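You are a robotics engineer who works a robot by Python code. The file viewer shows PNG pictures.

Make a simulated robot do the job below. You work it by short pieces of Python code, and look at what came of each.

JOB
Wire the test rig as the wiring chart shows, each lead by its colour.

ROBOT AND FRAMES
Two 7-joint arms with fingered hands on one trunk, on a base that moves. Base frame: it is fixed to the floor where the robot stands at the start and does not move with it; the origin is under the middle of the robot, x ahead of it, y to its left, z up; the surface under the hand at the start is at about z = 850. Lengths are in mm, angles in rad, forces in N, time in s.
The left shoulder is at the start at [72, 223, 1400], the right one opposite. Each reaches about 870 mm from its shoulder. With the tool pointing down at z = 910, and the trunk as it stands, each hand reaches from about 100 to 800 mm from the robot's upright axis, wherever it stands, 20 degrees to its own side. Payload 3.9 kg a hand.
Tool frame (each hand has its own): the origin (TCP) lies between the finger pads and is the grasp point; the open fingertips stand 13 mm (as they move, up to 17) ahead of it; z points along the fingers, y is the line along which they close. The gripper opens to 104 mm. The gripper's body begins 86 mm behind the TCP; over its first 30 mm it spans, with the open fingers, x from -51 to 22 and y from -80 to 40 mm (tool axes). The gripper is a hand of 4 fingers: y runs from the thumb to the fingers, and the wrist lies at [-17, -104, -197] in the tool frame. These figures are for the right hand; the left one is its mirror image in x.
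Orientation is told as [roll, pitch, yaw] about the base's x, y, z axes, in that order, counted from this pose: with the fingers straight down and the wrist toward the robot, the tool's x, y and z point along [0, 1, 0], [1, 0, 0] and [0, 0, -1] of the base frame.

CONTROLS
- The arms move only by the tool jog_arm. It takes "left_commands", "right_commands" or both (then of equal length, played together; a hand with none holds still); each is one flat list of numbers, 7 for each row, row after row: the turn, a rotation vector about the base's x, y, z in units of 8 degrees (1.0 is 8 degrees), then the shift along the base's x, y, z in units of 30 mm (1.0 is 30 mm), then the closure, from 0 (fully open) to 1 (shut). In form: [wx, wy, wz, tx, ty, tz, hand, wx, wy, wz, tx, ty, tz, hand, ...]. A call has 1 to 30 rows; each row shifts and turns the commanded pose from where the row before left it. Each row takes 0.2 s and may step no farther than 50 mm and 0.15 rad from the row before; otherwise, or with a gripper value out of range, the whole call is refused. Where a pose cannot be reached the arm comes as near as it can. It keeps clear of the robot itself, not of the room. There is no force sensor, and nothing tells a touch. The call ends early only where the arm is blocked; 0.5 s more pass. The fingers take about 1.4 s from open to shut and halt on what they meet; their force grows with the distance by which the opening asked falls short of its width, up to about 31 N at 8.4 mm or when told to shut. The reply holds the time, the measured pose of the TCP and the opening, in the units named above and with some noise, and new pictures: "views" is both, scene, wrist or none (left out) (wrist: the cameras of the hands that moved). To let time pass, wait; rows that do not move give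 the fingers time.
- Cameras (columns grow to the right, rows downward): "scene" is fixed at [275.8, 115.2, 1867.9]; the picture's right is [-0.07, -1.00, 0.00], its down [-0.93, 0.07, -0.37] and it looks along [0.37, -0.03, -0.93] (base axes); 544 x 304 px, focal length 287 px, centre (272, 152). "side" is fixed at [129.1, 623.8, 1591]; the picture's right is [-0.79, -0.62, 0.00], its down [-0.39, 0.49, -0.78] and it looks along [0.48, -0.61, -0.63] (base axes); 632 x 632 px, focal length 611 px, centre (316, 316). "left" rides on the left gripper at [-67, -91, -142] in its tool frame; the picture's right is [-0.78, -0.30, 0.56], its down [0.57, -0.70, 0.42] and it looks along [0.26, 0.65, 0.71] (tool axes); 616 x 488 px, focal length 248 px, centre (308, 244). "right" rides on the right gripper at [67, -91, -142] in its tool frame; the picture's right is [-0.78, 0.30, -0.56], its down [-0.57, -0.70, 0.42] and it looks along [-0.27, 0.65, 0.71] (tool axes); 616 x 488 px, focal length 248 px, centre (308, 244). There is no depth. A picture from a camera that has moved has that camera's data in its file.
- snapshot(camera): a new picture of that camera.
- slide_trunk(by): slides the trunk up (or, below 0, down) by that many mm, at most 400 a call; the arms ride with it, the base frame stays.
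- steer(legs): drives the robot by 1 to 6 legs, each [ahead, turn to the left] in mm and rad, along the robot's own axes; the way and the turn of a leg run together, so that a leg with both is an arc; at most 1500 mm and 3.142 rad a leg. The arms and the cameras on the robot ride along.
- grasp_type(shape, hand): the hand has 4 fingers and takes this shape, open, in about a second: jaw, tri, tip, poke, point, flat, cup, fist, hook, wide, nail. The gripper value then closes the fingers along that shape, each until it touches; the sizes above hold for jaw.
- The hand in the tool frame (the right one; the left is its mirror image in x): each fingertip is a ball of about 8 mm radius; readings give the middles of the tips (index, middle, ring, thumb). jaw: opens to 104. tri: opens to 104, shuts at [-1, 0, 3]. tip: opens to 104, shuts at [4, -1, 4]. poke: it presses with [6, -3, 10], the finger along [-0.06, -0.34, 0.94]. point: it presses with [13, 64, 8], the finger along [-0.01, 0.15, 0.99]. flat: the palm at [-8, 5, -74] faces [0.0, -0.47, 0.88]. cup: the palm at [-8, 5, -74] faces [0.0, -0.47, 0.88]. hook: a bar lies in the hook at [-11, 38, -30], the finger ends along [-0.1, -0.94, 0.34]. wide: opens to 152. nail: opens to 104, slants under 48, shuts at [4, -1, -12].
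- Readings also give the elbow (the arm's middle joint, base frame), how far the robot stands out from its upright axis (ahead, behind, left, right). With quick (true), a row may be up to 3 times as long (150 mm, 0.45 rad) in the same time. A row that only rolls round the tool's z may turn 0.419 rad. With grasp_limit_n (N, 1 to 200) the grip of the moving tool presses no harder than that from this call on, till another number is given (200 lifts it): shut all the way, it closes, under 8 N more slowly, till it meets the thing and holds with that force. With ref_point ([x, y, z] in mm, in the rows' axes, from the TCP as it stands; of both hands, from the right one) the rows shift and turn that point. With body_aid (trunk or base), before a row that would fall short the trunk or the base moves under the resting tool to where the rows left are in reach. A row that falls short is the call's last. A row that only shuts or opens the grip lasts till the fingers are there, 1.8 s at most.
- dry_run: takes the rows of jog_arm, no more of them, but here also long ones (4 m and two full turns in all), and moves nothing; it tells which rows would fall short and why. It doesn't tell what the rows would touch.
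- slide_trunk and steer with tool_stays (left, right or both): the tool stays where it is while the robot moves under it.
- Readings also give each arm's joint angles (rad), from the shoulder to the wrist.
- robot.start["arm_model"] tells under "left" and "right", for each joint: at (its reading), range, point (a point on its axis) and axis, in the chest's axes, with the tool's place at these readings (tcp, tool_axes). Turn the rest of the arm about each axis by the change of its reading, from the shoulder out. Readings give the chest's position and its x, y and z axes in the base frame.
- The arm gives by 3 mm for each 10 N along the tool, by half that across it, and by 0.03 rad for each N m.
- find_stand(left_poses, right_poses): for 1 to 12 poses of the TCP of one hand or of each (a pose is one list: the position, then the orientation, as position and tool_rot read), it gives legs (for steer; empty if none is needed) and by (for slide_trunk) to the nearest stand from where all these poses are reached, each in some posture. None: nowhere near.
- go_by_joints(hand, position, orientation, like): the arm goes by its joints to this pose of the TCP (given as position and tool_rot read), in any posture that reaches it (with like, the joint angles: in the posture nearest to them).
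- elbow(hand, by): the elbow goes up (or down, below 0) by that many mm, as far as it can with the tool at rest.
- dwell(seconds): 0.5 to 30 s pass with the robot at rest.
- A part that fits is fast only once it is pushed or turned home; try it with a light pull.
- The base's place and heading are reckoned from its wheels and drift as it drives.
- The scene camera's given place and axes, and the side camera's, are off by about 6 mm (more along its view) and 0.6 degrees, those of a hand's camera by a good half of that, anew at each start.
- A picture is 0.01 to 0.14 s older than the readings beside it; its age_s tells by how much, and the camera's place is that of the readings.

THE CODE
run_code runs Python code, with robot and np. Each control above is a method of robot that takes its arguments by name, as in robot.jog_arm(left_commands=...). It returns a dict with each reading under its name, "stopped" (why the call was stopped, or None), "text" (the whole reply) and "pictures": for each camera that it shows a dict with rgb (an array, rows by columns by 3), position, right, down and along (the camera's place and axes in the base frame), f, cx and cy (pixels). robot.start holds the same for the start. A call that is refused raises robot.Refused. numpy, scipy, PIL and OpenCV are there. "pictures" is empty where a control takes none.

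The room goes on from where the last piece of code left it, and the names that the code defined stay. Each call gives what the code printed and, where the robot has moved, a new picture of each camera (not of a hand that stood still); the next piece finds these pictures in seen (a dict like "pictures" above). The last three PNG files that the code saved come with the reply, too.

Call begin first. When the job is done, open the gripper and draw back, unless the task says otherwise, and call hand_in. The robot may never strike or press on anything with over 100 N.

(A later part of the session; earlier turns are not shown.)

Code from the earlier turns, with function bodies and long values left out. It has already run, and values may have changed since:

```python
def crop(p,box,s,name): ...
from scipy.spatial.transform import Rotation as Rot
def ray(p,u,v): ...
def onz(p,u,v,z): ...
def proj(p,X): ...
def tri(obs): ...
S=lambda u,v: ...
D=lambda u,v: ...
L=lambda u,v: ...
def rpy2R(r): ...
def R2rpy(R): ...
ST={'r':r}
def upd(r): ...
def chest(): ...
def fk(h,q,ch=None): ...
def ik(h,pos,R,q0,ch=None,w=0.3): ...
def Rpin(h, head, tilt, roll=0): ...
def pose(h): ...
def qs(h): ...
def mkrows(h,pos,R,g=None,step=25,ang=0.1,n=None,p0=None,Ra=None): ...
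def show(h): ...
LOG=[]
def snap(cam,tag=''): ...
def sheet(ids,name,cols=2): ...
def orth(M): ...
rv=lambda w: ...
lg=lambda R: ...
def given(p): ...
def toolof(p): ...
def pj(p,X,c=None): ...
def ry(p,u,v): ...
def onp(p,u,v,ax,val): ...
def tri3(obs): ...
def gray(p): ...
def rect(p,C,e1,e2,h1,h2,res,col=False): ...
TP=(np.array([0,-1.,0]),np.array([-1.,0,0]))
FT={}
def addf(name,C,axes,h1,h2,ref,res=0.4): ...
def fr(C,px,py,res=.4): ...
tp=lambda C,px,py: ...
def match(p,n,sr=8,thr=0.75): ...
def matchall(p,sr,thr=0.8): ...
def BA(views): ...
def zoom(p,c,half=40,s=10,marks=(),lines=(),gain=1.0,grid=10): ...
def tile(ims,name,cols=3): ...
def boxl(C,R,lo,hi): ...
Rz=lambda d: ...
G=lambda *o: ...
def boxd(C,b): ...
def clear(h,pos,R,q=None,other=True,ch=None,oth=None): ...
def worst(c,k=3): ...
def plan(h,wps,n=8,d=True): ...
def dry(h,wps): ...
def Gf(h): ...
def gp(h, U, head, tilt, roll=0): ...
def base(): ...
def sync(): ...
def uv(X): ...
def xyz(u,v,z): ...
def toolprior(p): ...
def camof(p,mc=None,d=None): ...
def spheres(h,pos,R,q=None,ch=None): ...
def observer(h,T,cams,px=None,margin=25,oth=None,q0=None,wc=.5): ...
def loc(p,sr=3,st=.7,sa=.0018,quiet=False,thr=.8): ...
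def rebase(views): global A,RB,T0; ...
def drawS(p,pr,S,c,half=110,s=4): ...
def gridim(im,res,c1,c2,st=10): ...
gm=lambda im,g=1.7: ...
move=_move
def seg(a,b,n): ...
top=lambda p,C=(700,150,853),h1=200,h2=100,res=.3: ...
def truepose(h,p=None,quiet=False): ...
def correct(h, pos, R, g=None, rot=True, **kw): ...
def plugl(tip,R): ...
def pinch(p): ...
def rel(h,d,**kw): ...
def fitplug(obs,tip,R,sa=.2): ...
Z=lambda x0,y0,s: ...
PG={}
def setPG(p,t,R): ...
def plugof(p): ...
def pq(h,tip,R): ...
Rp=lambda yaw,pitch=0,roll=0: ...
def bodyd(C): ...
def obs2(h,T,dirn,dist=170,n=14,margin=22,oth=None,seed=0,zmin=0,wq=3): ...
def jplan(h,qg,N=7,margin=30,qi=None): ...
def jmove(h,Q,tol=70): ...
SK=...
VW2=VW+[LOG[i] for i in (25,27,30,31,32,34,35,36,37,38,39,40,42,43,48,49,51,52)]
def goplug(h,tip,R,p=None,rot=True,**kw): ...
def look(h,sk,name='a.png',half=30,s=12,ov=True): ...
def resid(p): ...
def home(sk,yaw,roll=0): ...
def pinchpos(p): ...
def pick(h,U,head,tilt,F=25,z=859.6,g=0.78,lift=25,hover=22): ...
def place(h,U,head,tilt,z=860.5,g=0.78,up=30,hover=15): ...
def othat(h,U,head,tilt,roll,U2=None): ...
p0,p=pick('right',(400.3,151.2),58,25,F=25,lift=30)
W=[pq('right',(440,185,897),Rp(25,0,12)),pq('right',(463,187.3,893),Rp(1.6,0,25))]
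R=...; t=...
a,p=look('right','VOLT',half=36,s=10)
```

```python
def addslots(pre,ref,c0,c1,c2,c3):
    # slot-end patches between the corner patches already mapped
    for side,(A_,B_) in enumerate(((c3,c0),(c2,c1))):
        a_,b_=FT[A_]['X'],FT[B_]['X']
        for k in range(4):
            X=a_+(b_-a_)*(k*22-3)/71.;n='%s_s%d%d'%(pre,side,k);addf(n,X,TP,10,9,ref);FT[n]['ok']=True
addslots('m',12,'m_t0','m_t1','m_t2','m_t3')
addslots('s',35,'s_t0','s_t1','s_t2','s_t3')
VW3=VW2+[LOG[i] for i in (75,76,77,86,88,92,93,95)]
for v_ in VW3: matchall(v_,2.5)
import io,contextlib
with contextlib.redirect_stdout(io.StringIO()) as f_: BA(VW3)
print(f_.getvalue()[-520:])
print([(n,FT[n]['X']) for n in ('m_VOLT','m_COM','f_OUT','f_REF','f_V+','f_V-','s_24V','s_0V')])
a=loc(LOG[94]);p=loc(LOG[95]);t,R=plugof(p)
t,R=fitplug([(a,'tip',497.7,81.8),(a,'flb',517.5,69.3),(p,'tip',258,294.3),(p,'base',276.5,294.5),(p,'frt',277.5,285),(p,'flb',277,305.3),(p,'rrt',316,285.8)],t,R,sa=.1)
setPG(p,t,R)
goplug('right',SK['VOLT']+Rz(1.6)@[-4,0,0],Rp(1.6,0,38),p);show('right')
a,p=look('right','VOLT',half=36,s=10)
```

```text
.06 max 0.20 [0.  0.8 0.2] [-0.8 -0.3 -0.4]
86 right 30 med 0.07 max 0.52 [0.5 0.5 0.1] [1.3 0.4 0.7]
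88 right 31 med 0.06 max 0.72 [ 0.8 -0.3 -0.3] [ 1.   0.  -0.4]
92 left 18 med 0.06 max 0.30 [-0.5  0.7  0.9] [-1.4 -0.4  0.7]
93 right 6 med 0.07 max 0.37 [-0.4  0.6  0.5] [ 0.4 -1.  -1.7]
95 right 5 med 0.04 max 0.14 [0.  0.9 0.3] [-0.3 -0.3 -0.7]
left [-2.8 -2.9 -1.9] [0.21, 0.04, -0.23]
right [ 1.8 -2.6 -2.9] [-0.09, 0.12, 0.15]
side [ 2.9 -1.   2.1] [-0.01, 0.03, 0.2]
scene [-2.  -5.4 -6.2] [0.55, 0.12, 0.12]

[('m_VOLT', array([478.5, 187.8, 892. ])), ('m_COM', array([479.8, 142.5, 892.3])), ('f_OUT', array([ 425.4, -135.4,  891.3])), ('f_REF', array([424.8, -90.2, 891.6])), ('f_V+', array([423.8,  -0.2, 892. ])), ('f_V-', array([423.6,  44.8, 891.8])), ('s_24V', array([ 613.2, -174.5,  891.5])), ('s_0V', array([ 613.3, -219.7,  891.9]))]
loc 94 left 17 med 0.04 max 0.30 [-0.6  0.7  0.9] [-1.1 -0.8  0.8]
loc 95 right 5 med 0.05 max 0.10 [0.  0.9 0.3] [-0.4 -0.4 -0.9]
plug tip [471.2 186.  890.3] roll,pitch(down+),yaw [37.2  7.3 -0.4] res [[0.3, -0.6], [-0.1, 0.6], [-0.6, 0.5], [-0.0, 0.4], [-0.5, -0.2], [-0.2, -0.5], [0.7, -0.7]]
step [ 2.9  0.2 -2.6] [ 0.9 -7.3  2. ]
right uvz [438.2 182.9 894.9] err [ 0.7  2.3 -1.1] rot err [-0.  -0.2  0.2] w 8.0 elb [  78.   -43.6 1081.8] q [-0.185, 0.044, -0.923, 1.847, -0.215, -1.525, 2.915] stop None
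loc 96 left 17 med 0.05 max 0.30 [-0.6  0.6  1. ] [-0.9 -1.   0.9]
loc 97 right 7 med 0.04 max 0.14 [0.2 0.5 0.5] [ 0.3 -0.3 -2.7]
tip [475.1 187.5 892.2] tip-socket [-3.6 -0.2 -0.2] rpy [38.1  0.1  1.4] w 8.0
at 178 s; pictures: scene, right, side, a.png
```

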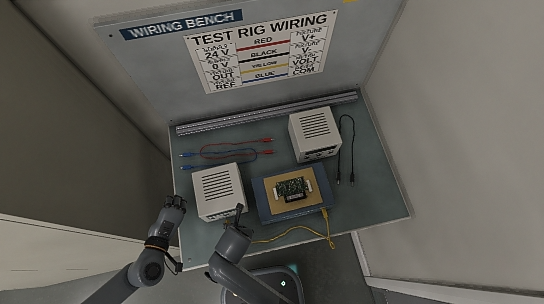

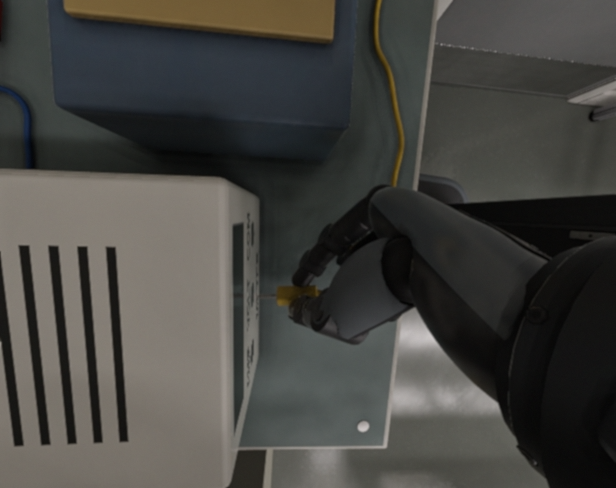

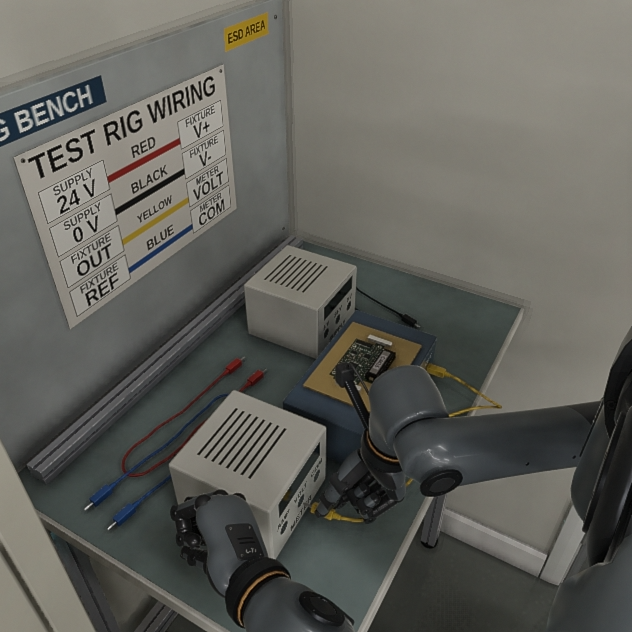

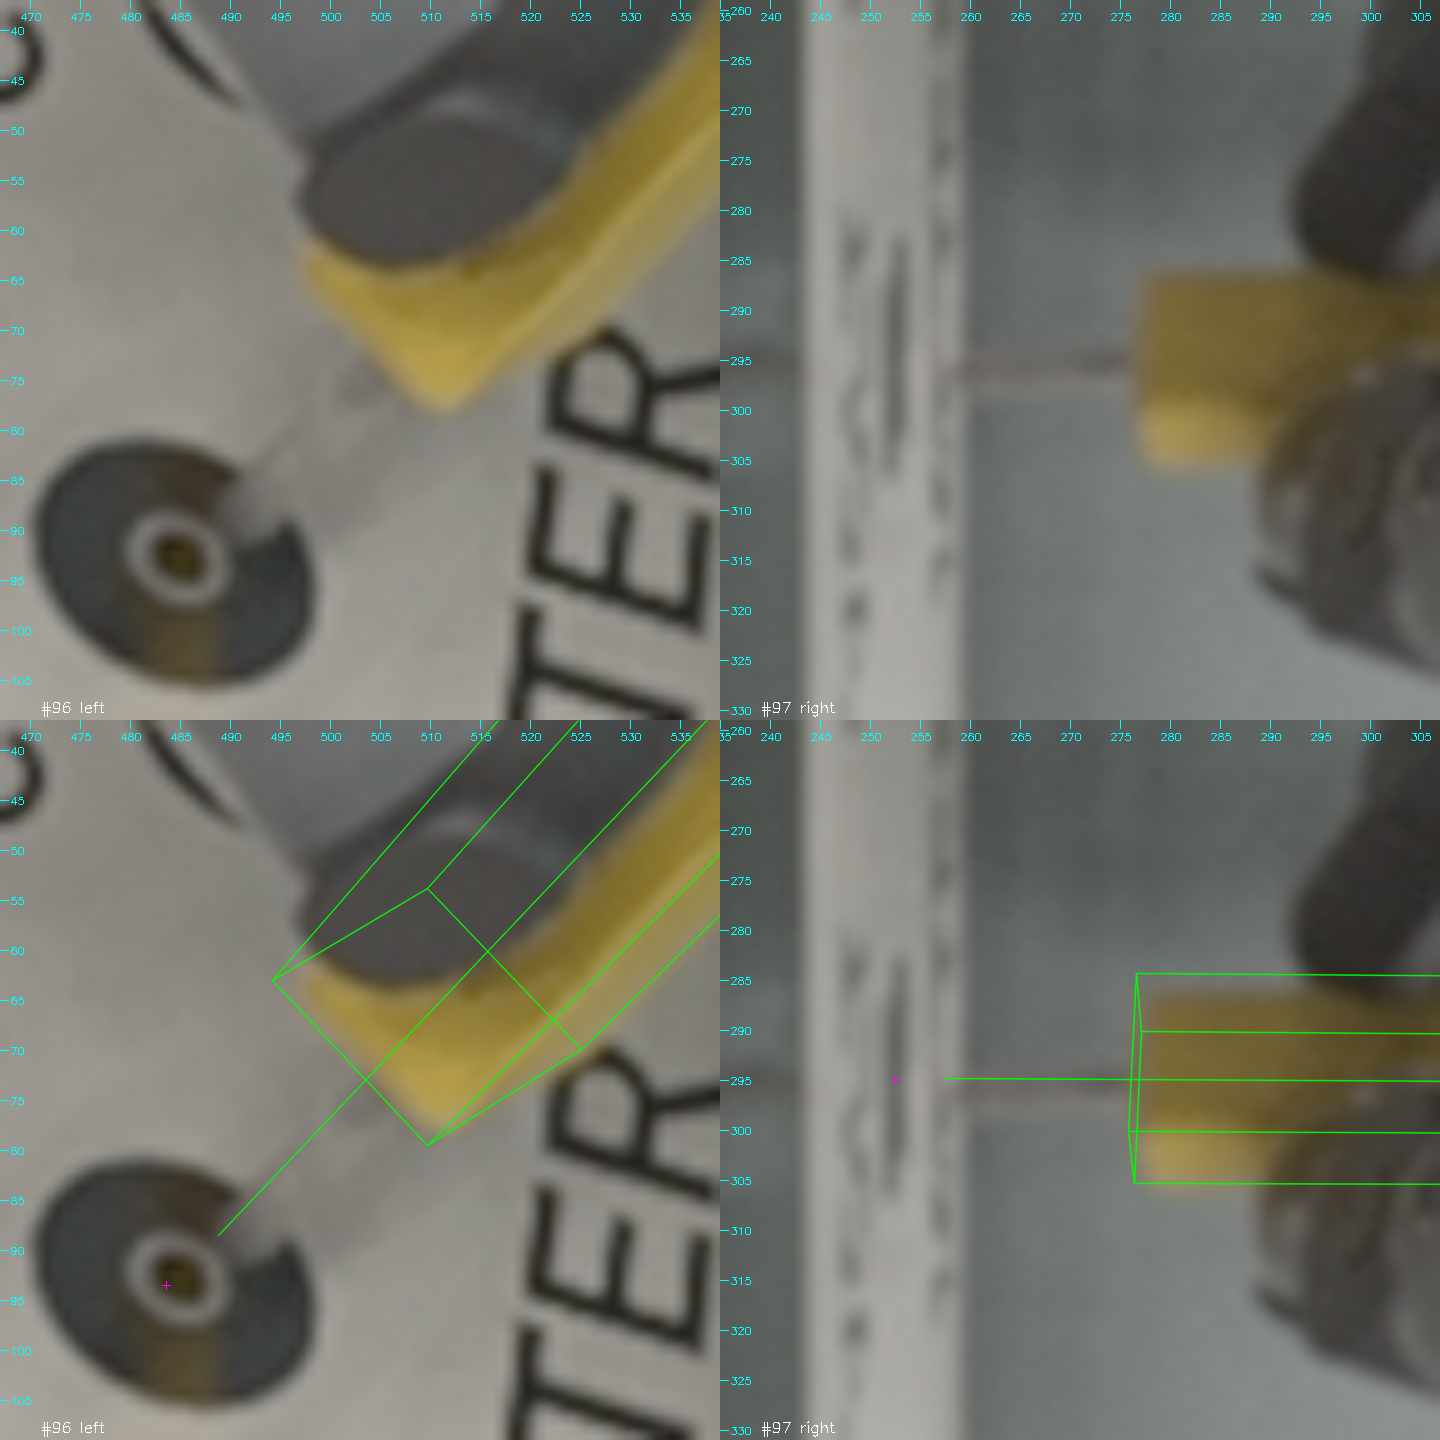

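```python
SKO={'V-':('f_V-',0,.1),'V+':('f_V+',.1,0),'REF':('f_REF',0,.2),'OUT':('f_OUT',0,.3),'VOLT':('m_VOLT',-.3,.1),'COM':('m_COM',.1,-.3),'24V':('s_24V',-.2,.3),'0V':('s_0V',0,.2)}
def updSK():
    for n,(k,dv,dz) in SKO.items(): SK[n]=FT[k]['X']+[0,dv,dz]
updSK()
t,R=plugof(p)
t,R=fitplug([(a,'tip',489.7,90),(a,'flb',511,78.7),(a,'flt',496.7,63.5),(p,'tip',258,296.8),(p,'base',276.7,296.2),(p,'frt',277.5,286.2),(p,'flb',277.5,306.5)],t,R,sa=.04)
setPG(p,t,R);print(t-SK['VOLT'])
goplug('right',SK['VOLT']+Rz(1.6)@[-1,0,0],R,p,rot=False)
a,p=look('right','VOLT',half=30,s=12)
```

```text
plug tip [474.7 189.  891.9] roll,pitch(down+),yaw [39.3  0.1  2.8] res [[-0.1, 0.1], [0.2, 0.4], [-0.3, -0.0], [0.1, -0.2], [0.3, 0.1], [-0.2, -0.1], [0.1, -0.3]]
[-3.8  1.5 -0.2]
step [ 2.8 -1.5  0.2] [0. 0. 0.]
loc 98 left 17 med 0.04 max 0.32 [-0.4  0.6  0.9] [-1.  -0.9  1. ]
loc 99 right 7 med 0.10 max 0.20 [ 0.4  0.4 -0.3] [-0.1 -0.6 -1.7]
tip [477.6 186.9 891.6] tip-socket [-0.9 -0.6 -0.5] rpy [39.4  0.2  2.8] w 8.0
at 179 s; pictures: scene, right, side, a.png
```

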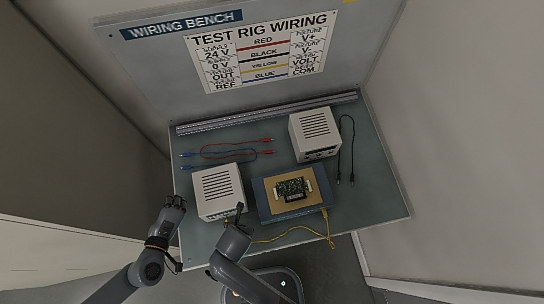

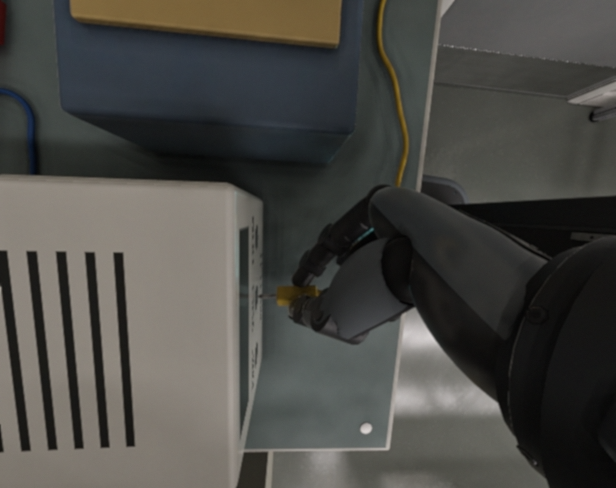

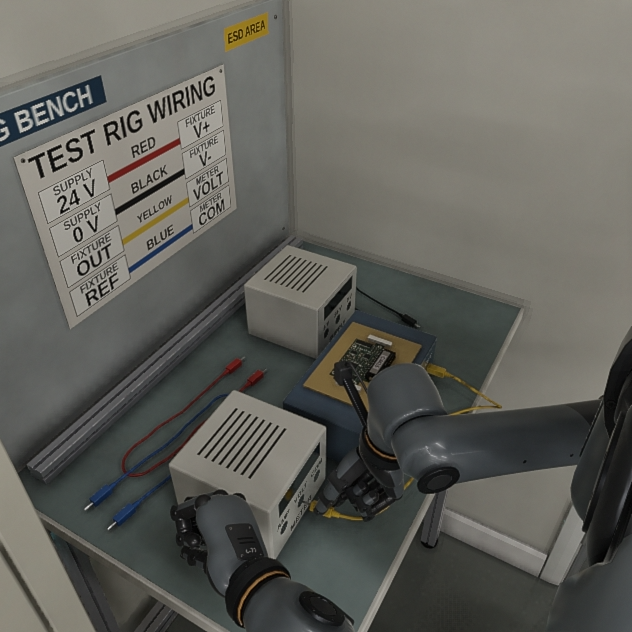

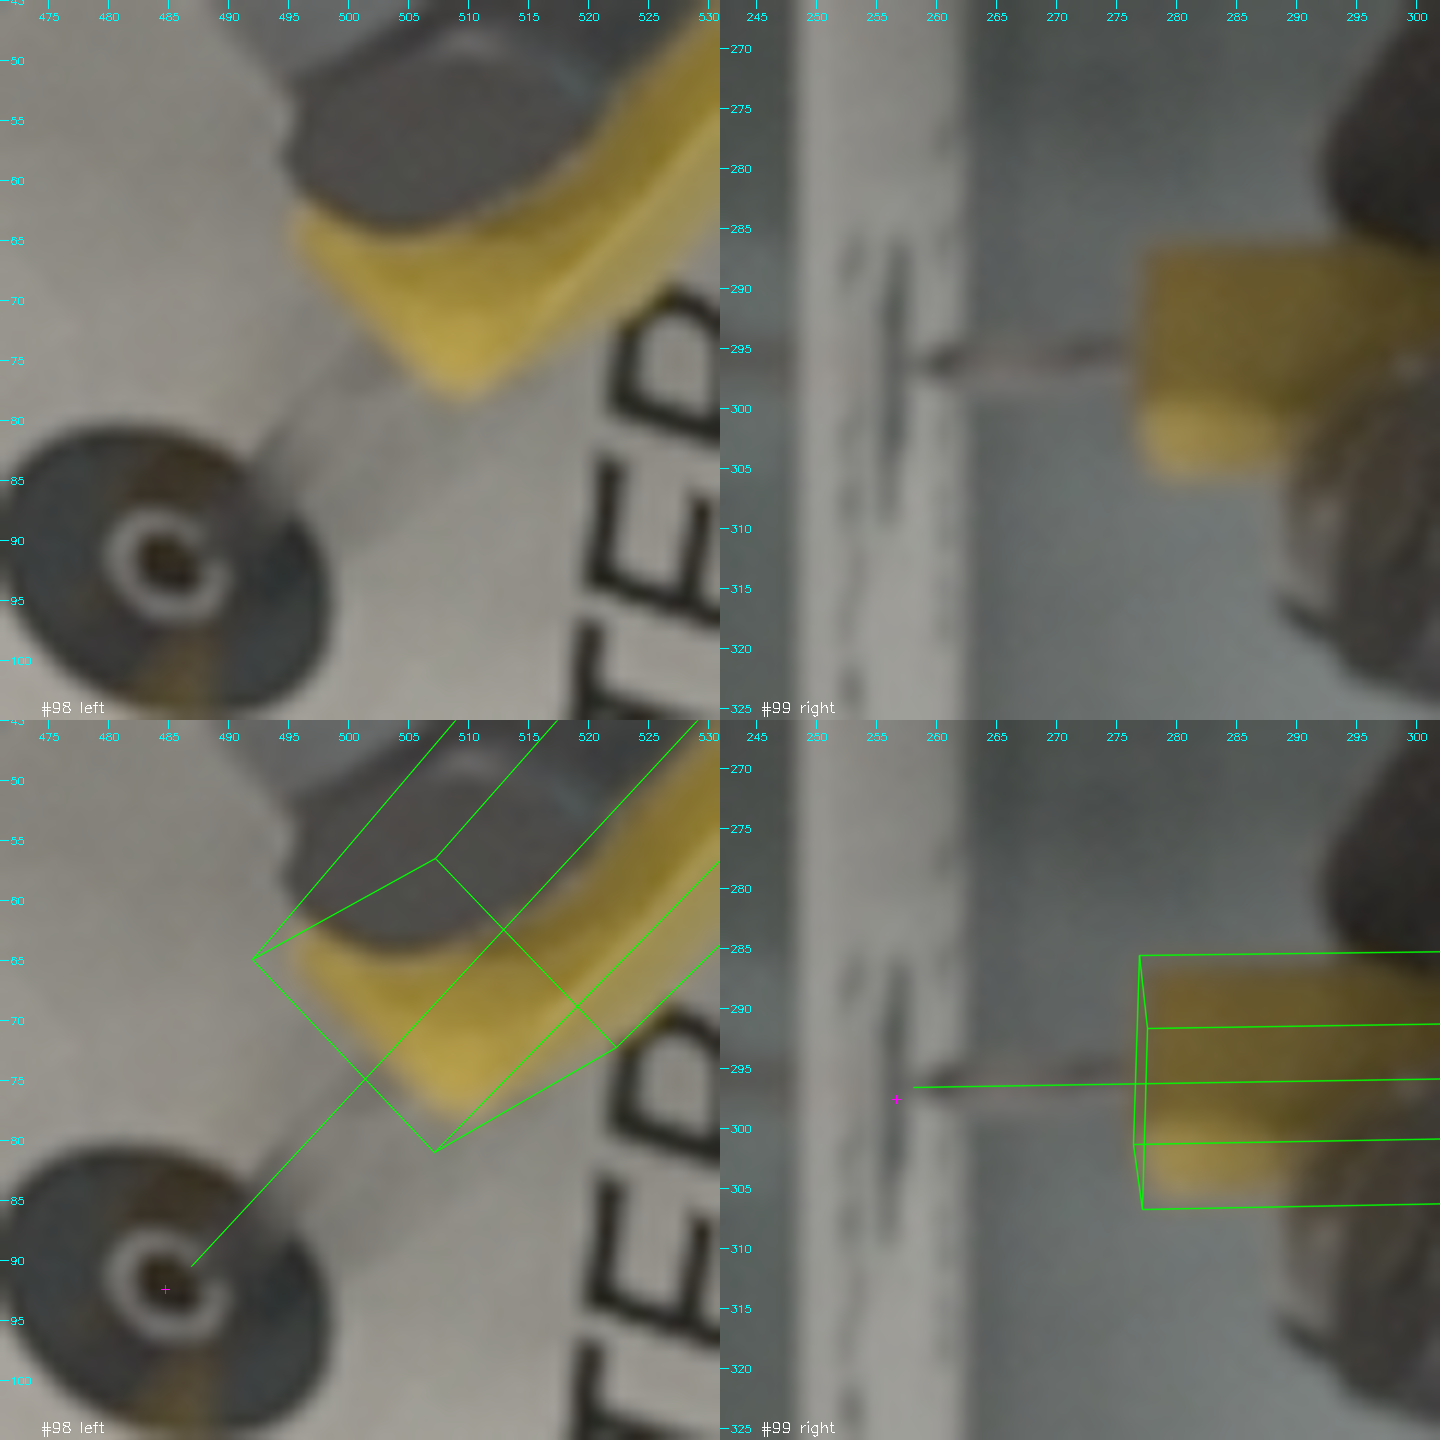

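```python
YAW={'V-':.52,'V+':.52,'REF':.52,'OUT':.52,'VOLT':1.6,'COM':1.6,'24V':.35,'0V':.35}
def depth(p,sk): return Rz(YAW[sk]).T@(plugof(p)[0]-SK[sk])
def push(h,sk,steps,gain=.6,p=None,maxlag=12):
    p=p or loc(snap(h),quiet=True);e=depth(p,sk)
    for s_ in steps:
        if PU['cmd'] is None: PU['cmd']=e[0]
        rel(h,Rz(YAW[sk])@[s_,np.clip(-e[1]*gain,-1,1),np.clip(-e[2]*gain,-1,1)],step=1.6,quiet=True);PU['cmd']+=s_
        p=loc(snap(h),quiet=True);e=depth(p,sk)
        print('cmd %.1f'%PU['cmd'],'hand depth',e,'lag %.1f'%(PU['cmd']-e[0]),'w',ST['r'][h+'_grip_width'],'chest',ST['r']['chest position'],len(p['obs']))
        if PU['cmd']-e[0]>maxlag: print('lag limit');break
    return p
PU={'cmd':None}
rel('right',(0,.5,.5),quiet=True)
push('right','VOLT',[3,3])
a,p=look('right','VOLT',half=30,s=12)
```

```text
cmd 1.9 hand depth [ 1.   0.8 -0. ] lag 0.9 w 8.0 chest [31.1, 176.7, 1372.4] 8
cmd 4.9 hand depth [ 3.1 -0.1  1. ] lag 1.7 w 7.8 chest [30.6, 176.6, 1372.4] 8
loc 103 left 16 med 0.04 max 0.34 [-0.4  0.6  0.9] [-0.8 -1.3  1. ]
loc 104 right 8 med 0.13 max 0.32 [ 0.1  0.  -0.6] [ 0.3 -0.5 -1.9]
tip [481.6 187.4 893.1] tip-socket [ 3.1 -0.1  1. ] rpy [39.3  0.2  2.8] w 7.8
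at 181 s; pictures: scene, right, side, a.png
```

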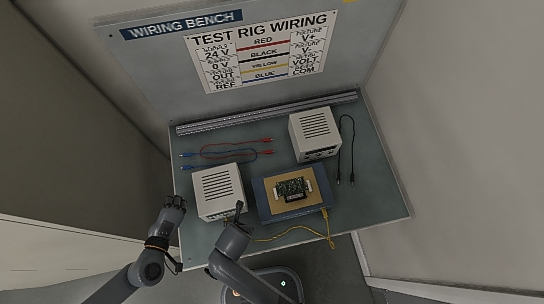

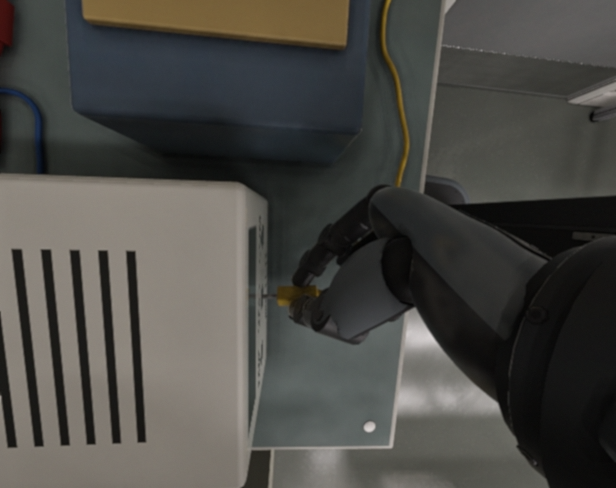

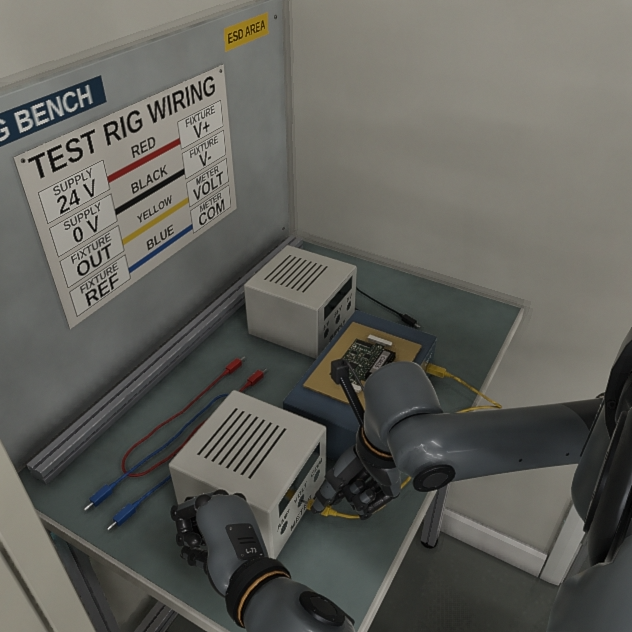

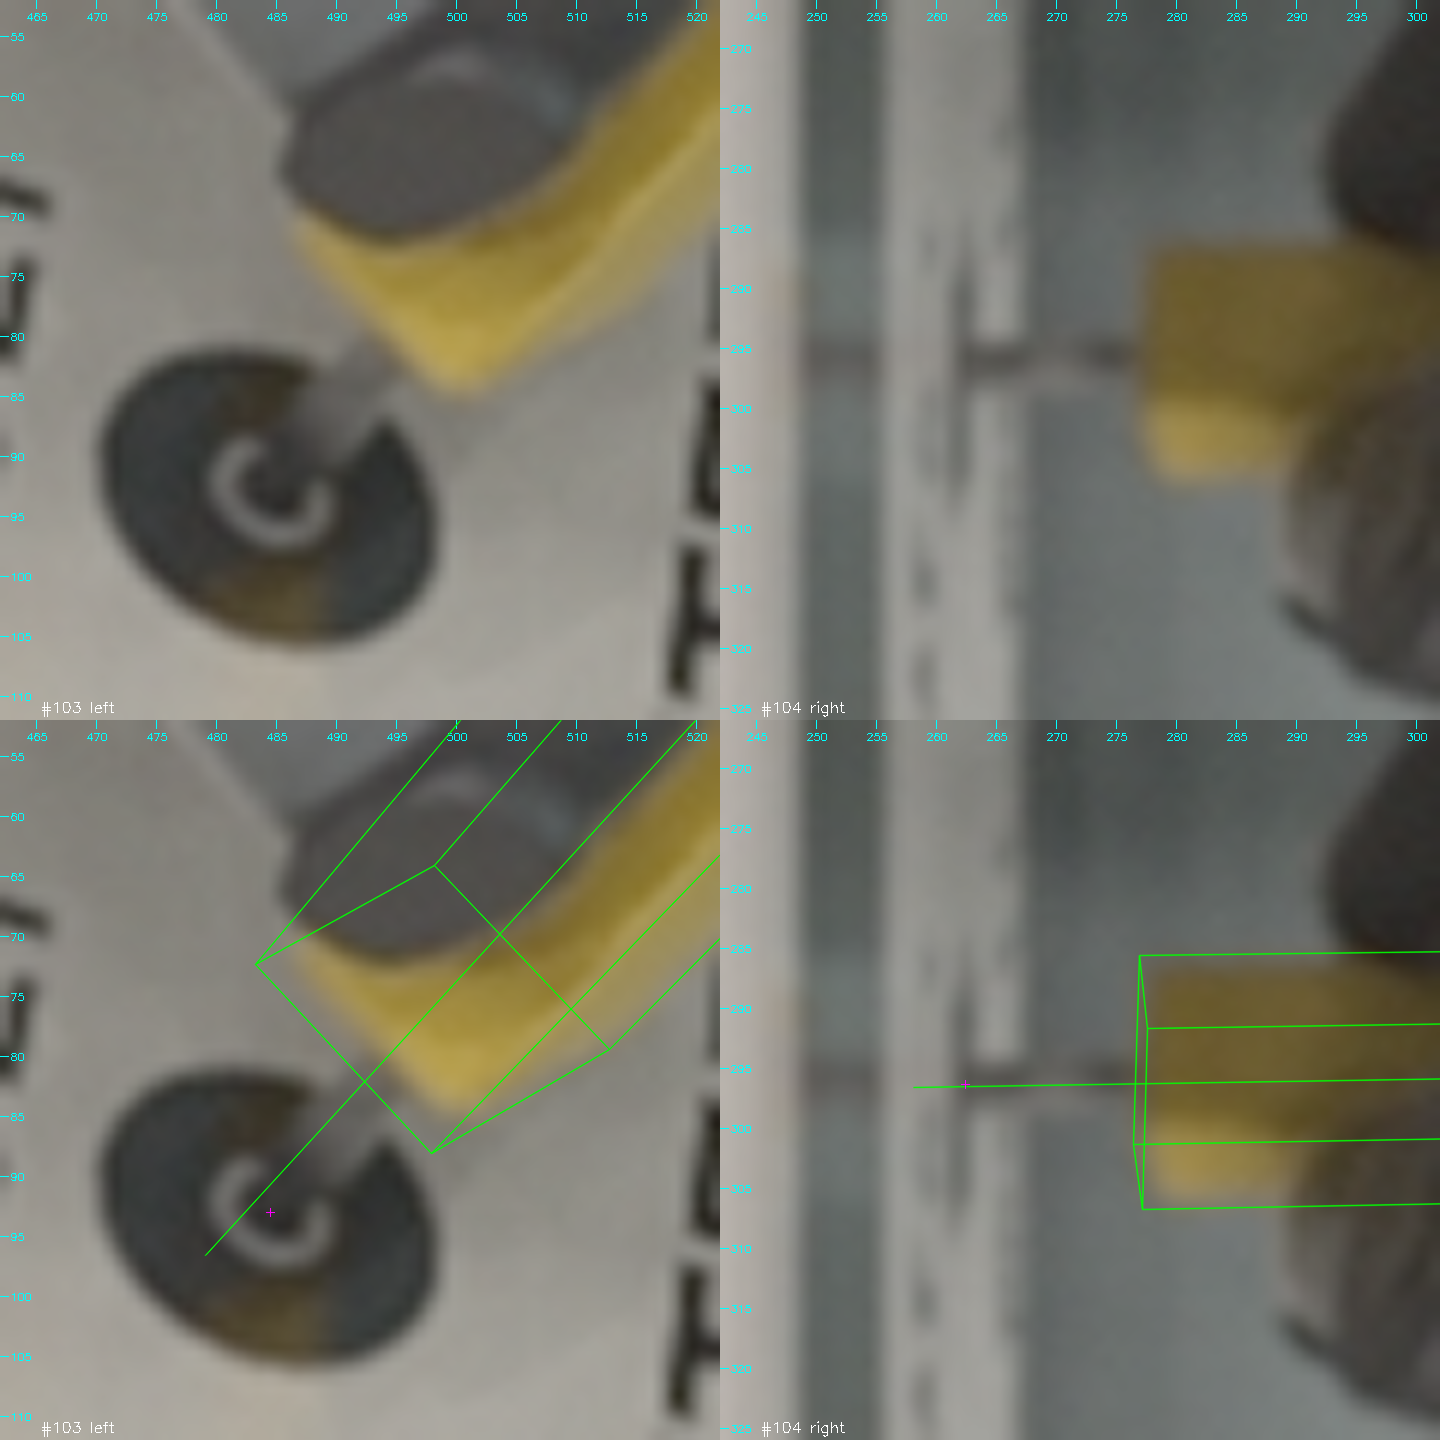

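```python
push('right','VOLT',[3,3,3,3],gain=.4)
a,p=look('right','VOLT',half=30,s=12);resid(a);resid(p)
```

```text
cmd 7.9 hand depth [ 5.8 -0.4  0.4] lag 2.1 w 7.1 chest [31.1, 176.4, 1370.4] 8
cmd 10.9 hand depth [ 7.1 -1.3 -0.5] lag 3.8 w 5.7 chest [30.4, 176.0, 1370.6] 8
cmd 13.9 hand depth [ 9.9 -0.7 -0.1] lag 4.0 w 5.8 chest [30.6, 175.9, 1370.6] 9
cmd 16.9 hand depth [10.1 -0.4 -0.2] lag 6.8 w 5.8 chest [28.3, 176.2, 1370.7] 9
loc 110 left 16 med 0.04 max 0.78 [ 0.  -0.5 -0.2] [ 1.3  1.3 -0.6]
loc 111 right 9 med 0.09 max 0.24 [ 0.3  1.2 -0.2] [ 0.5 -1.2 -1.2]
tip [488.6 187.4 891.9] tip-socket [10.1 -0.1 -0.2] rpy [39.1  0.6  2.7] w 5.8
110 {'m': (5, [-0.1, 0.0]), 'c': (11, [-0.0, 0.0])}
111 {'m': (8, [0.01, 0.01]), 'f': (1, [-0.09, -0.22])}
at 184 s; pictures: scene, right, side, a.png
```

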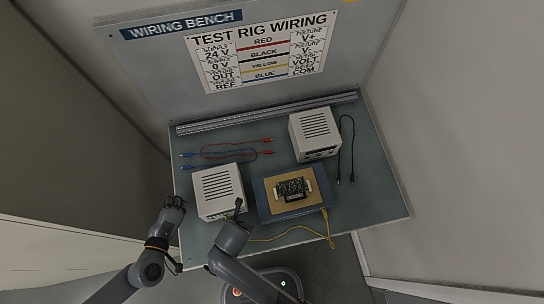

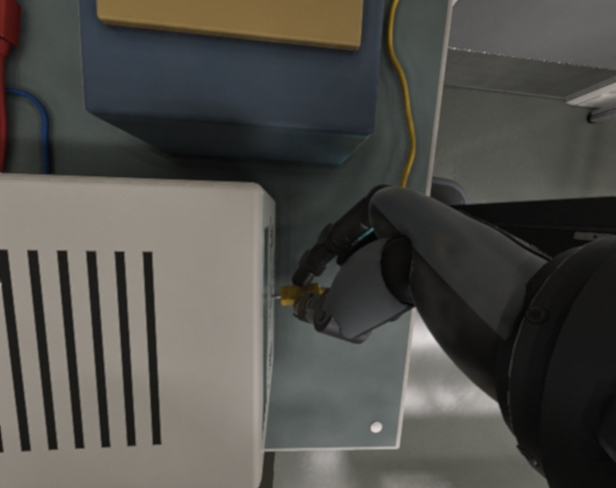

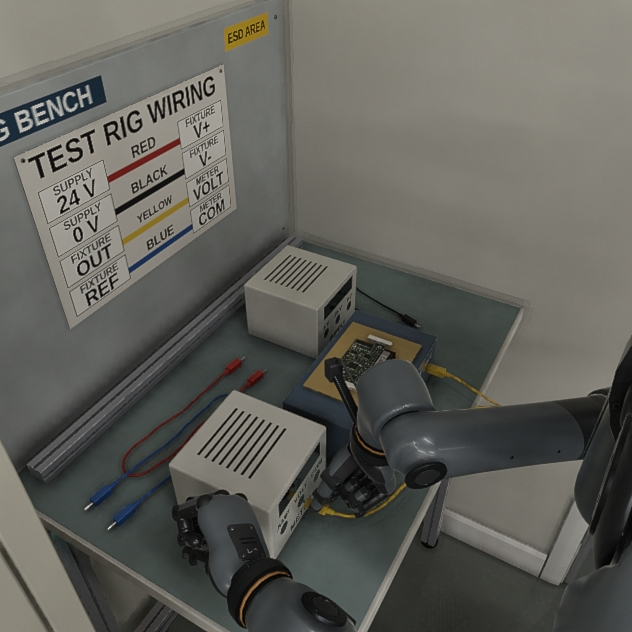

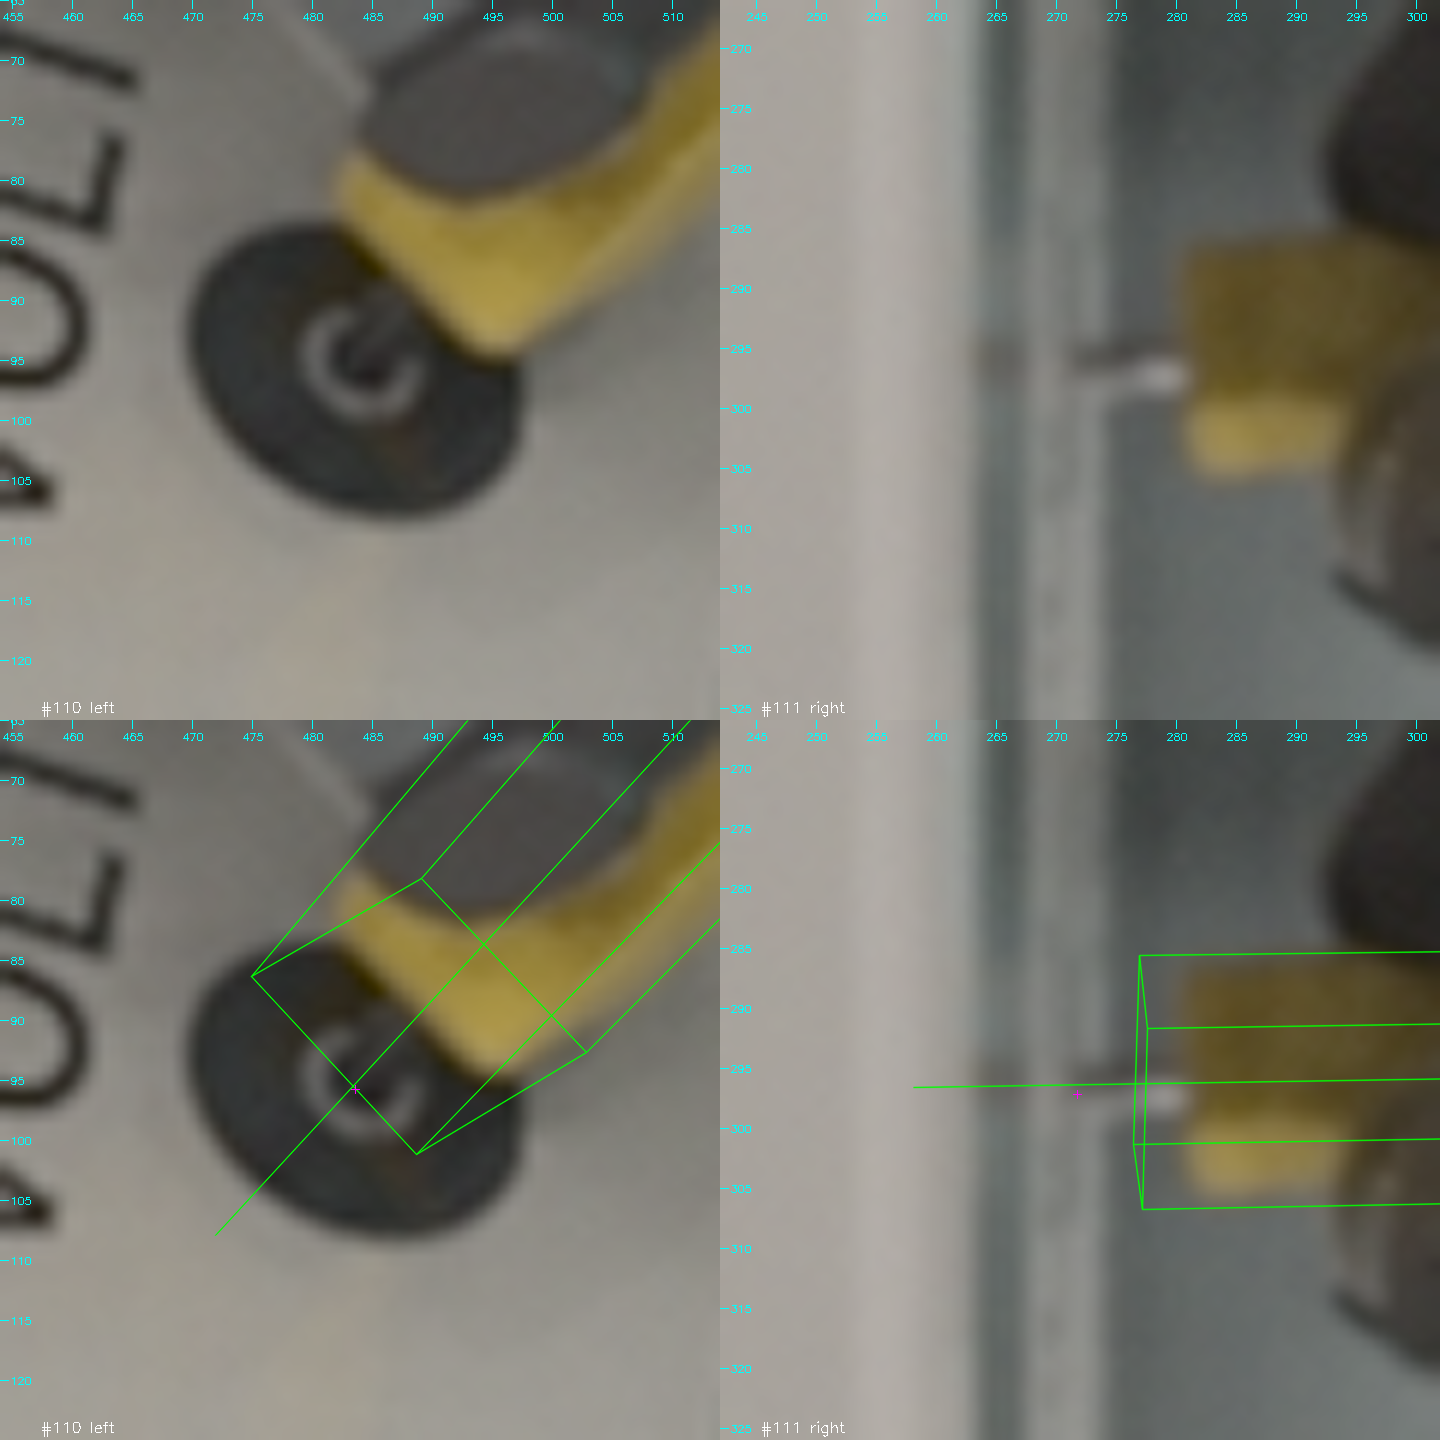

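```python
push('right','VOLT',[3,2],gain=.3)
a,p=look('right','VOLT',half=30,s=12);resid(a);print(ST['r']['right_fingertips'])
```

```text
cmd 19.9 hand depth [10.4 -0.2 -0.3] lag 9.4 w 5.8 chest [27.7, 175.9, 1370.1] 9
cmd 21.9 hand depth [14.3 -0.7 -0.2] lag 7.6 w 5.9 chest [29.2, 175.4, 1369.9] 9
loc 115 left 16 med 0.03 max 0.95 [-0.5 -0.2  0. ] [ 0.2  1.9 -0.3]
loc 116 right 9 med 0.09 max 0.32 [ 0.  1. -0.] [-0.4 -0.9 -2.5]
tip [492.8 187.2 891.9] tip-socket [14.3 -0.3 -0.2] rpy [39.2  0.7  2.6] w 5.9
115 {'m': (5, [-0.12, 0.02]), 'c': (11, [0.0, -0.01])}
[[7.0, 9.5, 3.5], [-11.0, -2.0, -58.2], [-30.3, -3.2, -64.3], [-5.5, -9.6, 0.8]]
at 185 s; pictures: scene, right, side, a.png
```

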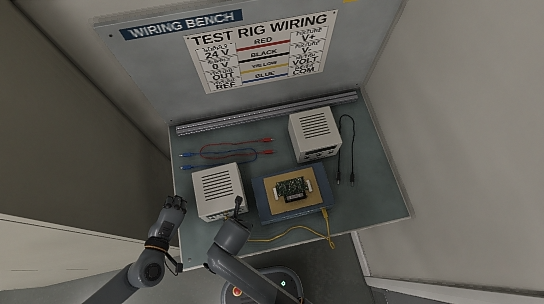

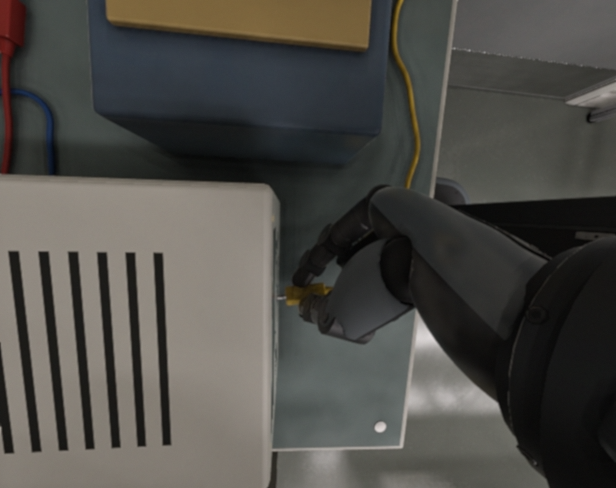

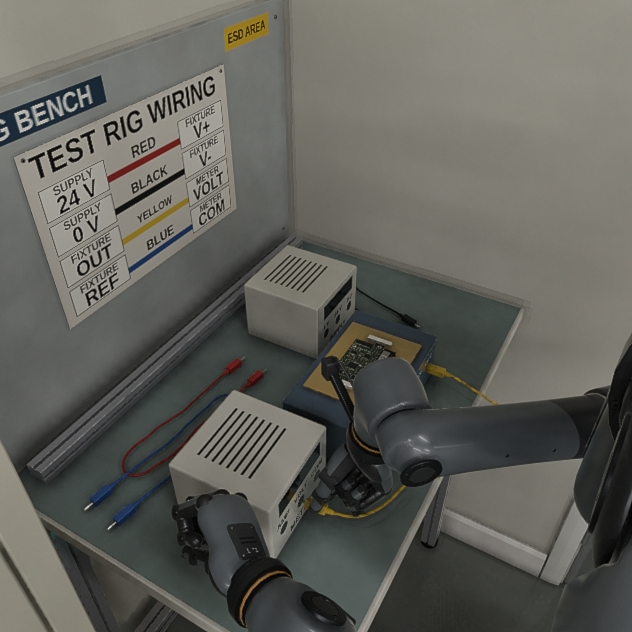

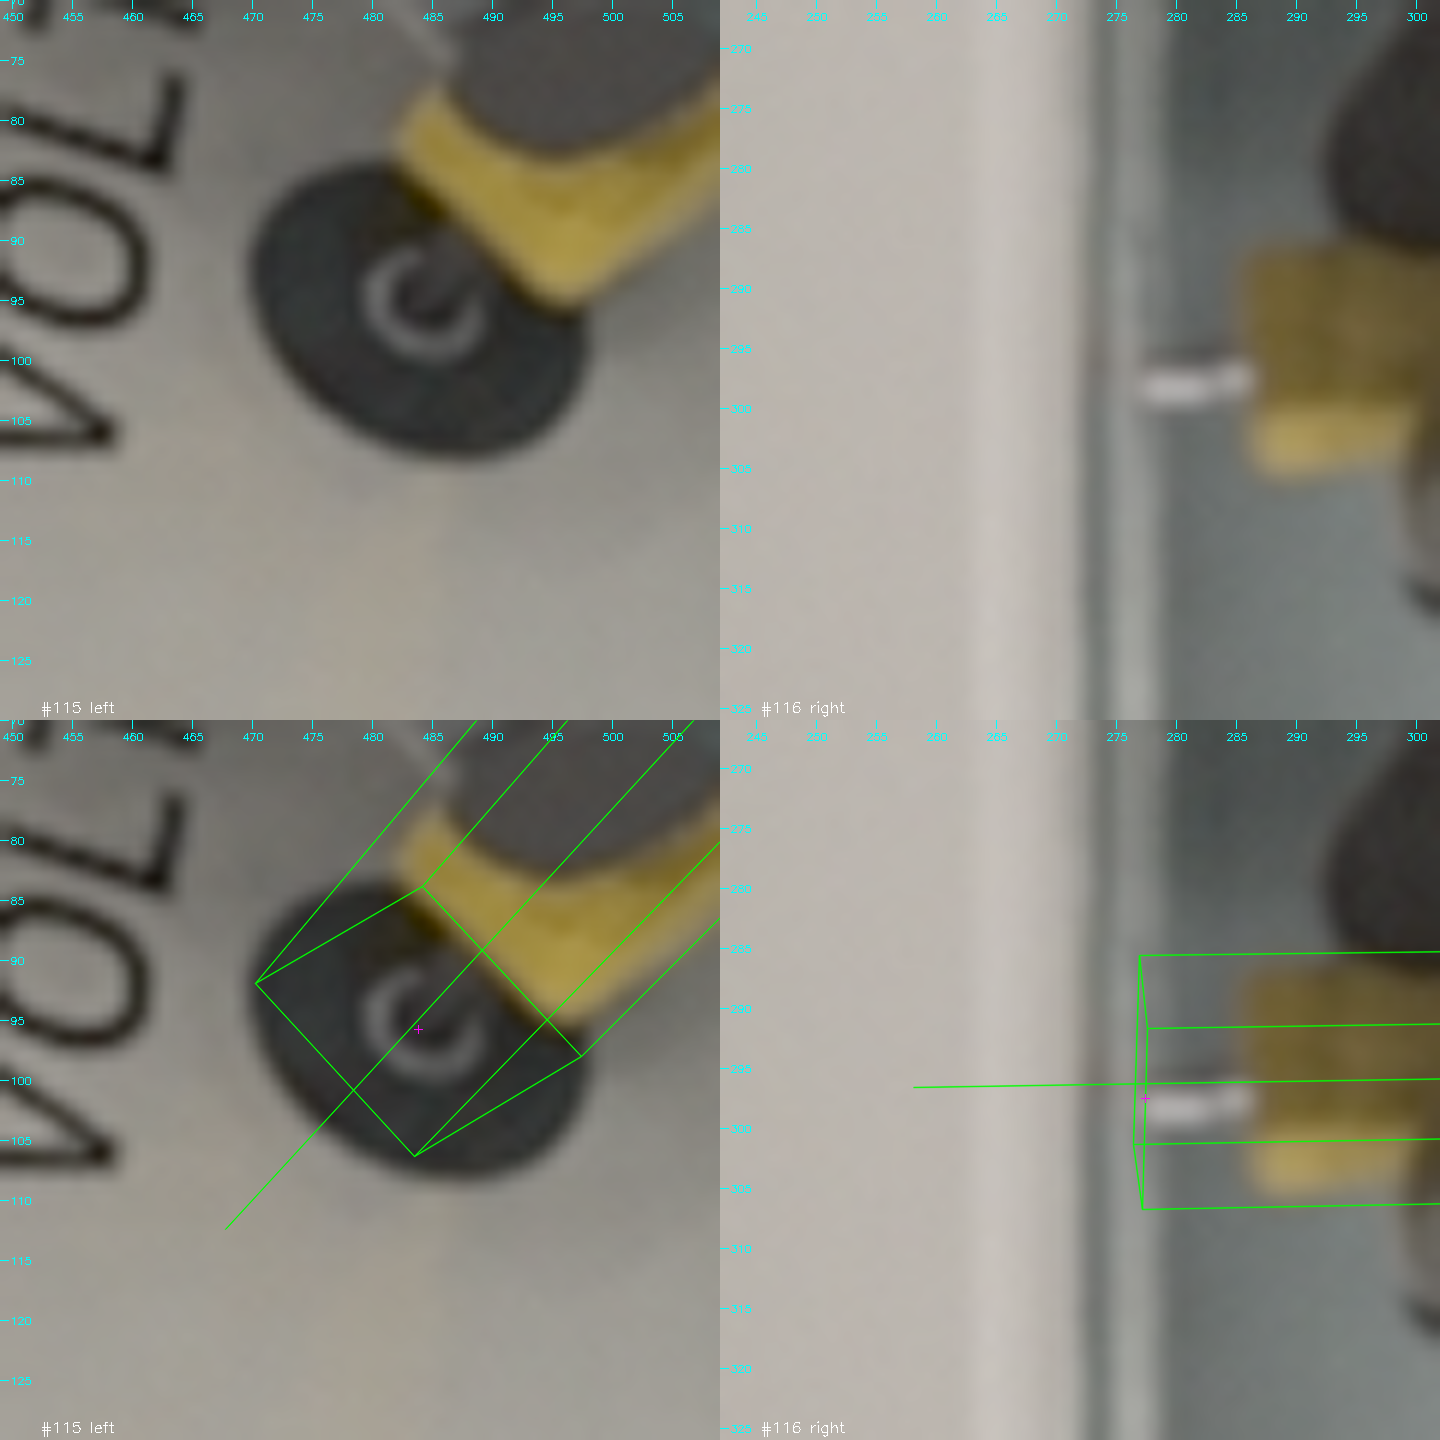

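```python
rel('right',Rz(1.6)@[-8,0,0],step=2,quiet=True);PU['cmd']-=8
a,p=look('right','VOLT',half=60,s=6);print(ST['r']['right_fingertips'],pinch(p));show('right')
```

```text
loc 117 left 16 med 0.04 max 1.05 [-0.8  0.2  0.1] [ 1.1  2.1 -0.7]
loc 118 right 9 med 0.12 max 0.36 [-0.4  0.1 -0.8] [ 0.5 -0.7 -2.6]
tip [490.9 187.7 892.4] tip-socket [12.4  0.2  0.3] rpy [39.2  0.3  2.5] w 5.2
[[7.0, 9.5, 3.5], [-11.0, -2.0, -58.2], [-30.3, -3.2, -64.3], [-4.4, -10.8, 1.0]] (array([458.3, 173.9, 888. ]), array([454.1, 191.8, 902.4]))
right uvz [454.5 182.5 896.8] err [-0.6  1.1  0.1] rot err [-0.2 -0.  -0.2] w 5.2 elb [  92.2  -35.1 1080.8] q [-0.14, 0.024, -0.895, 1.813, -0.188, -1.538, 2.911] stop None
at 187 s; pictures: scene, side, a.png
```

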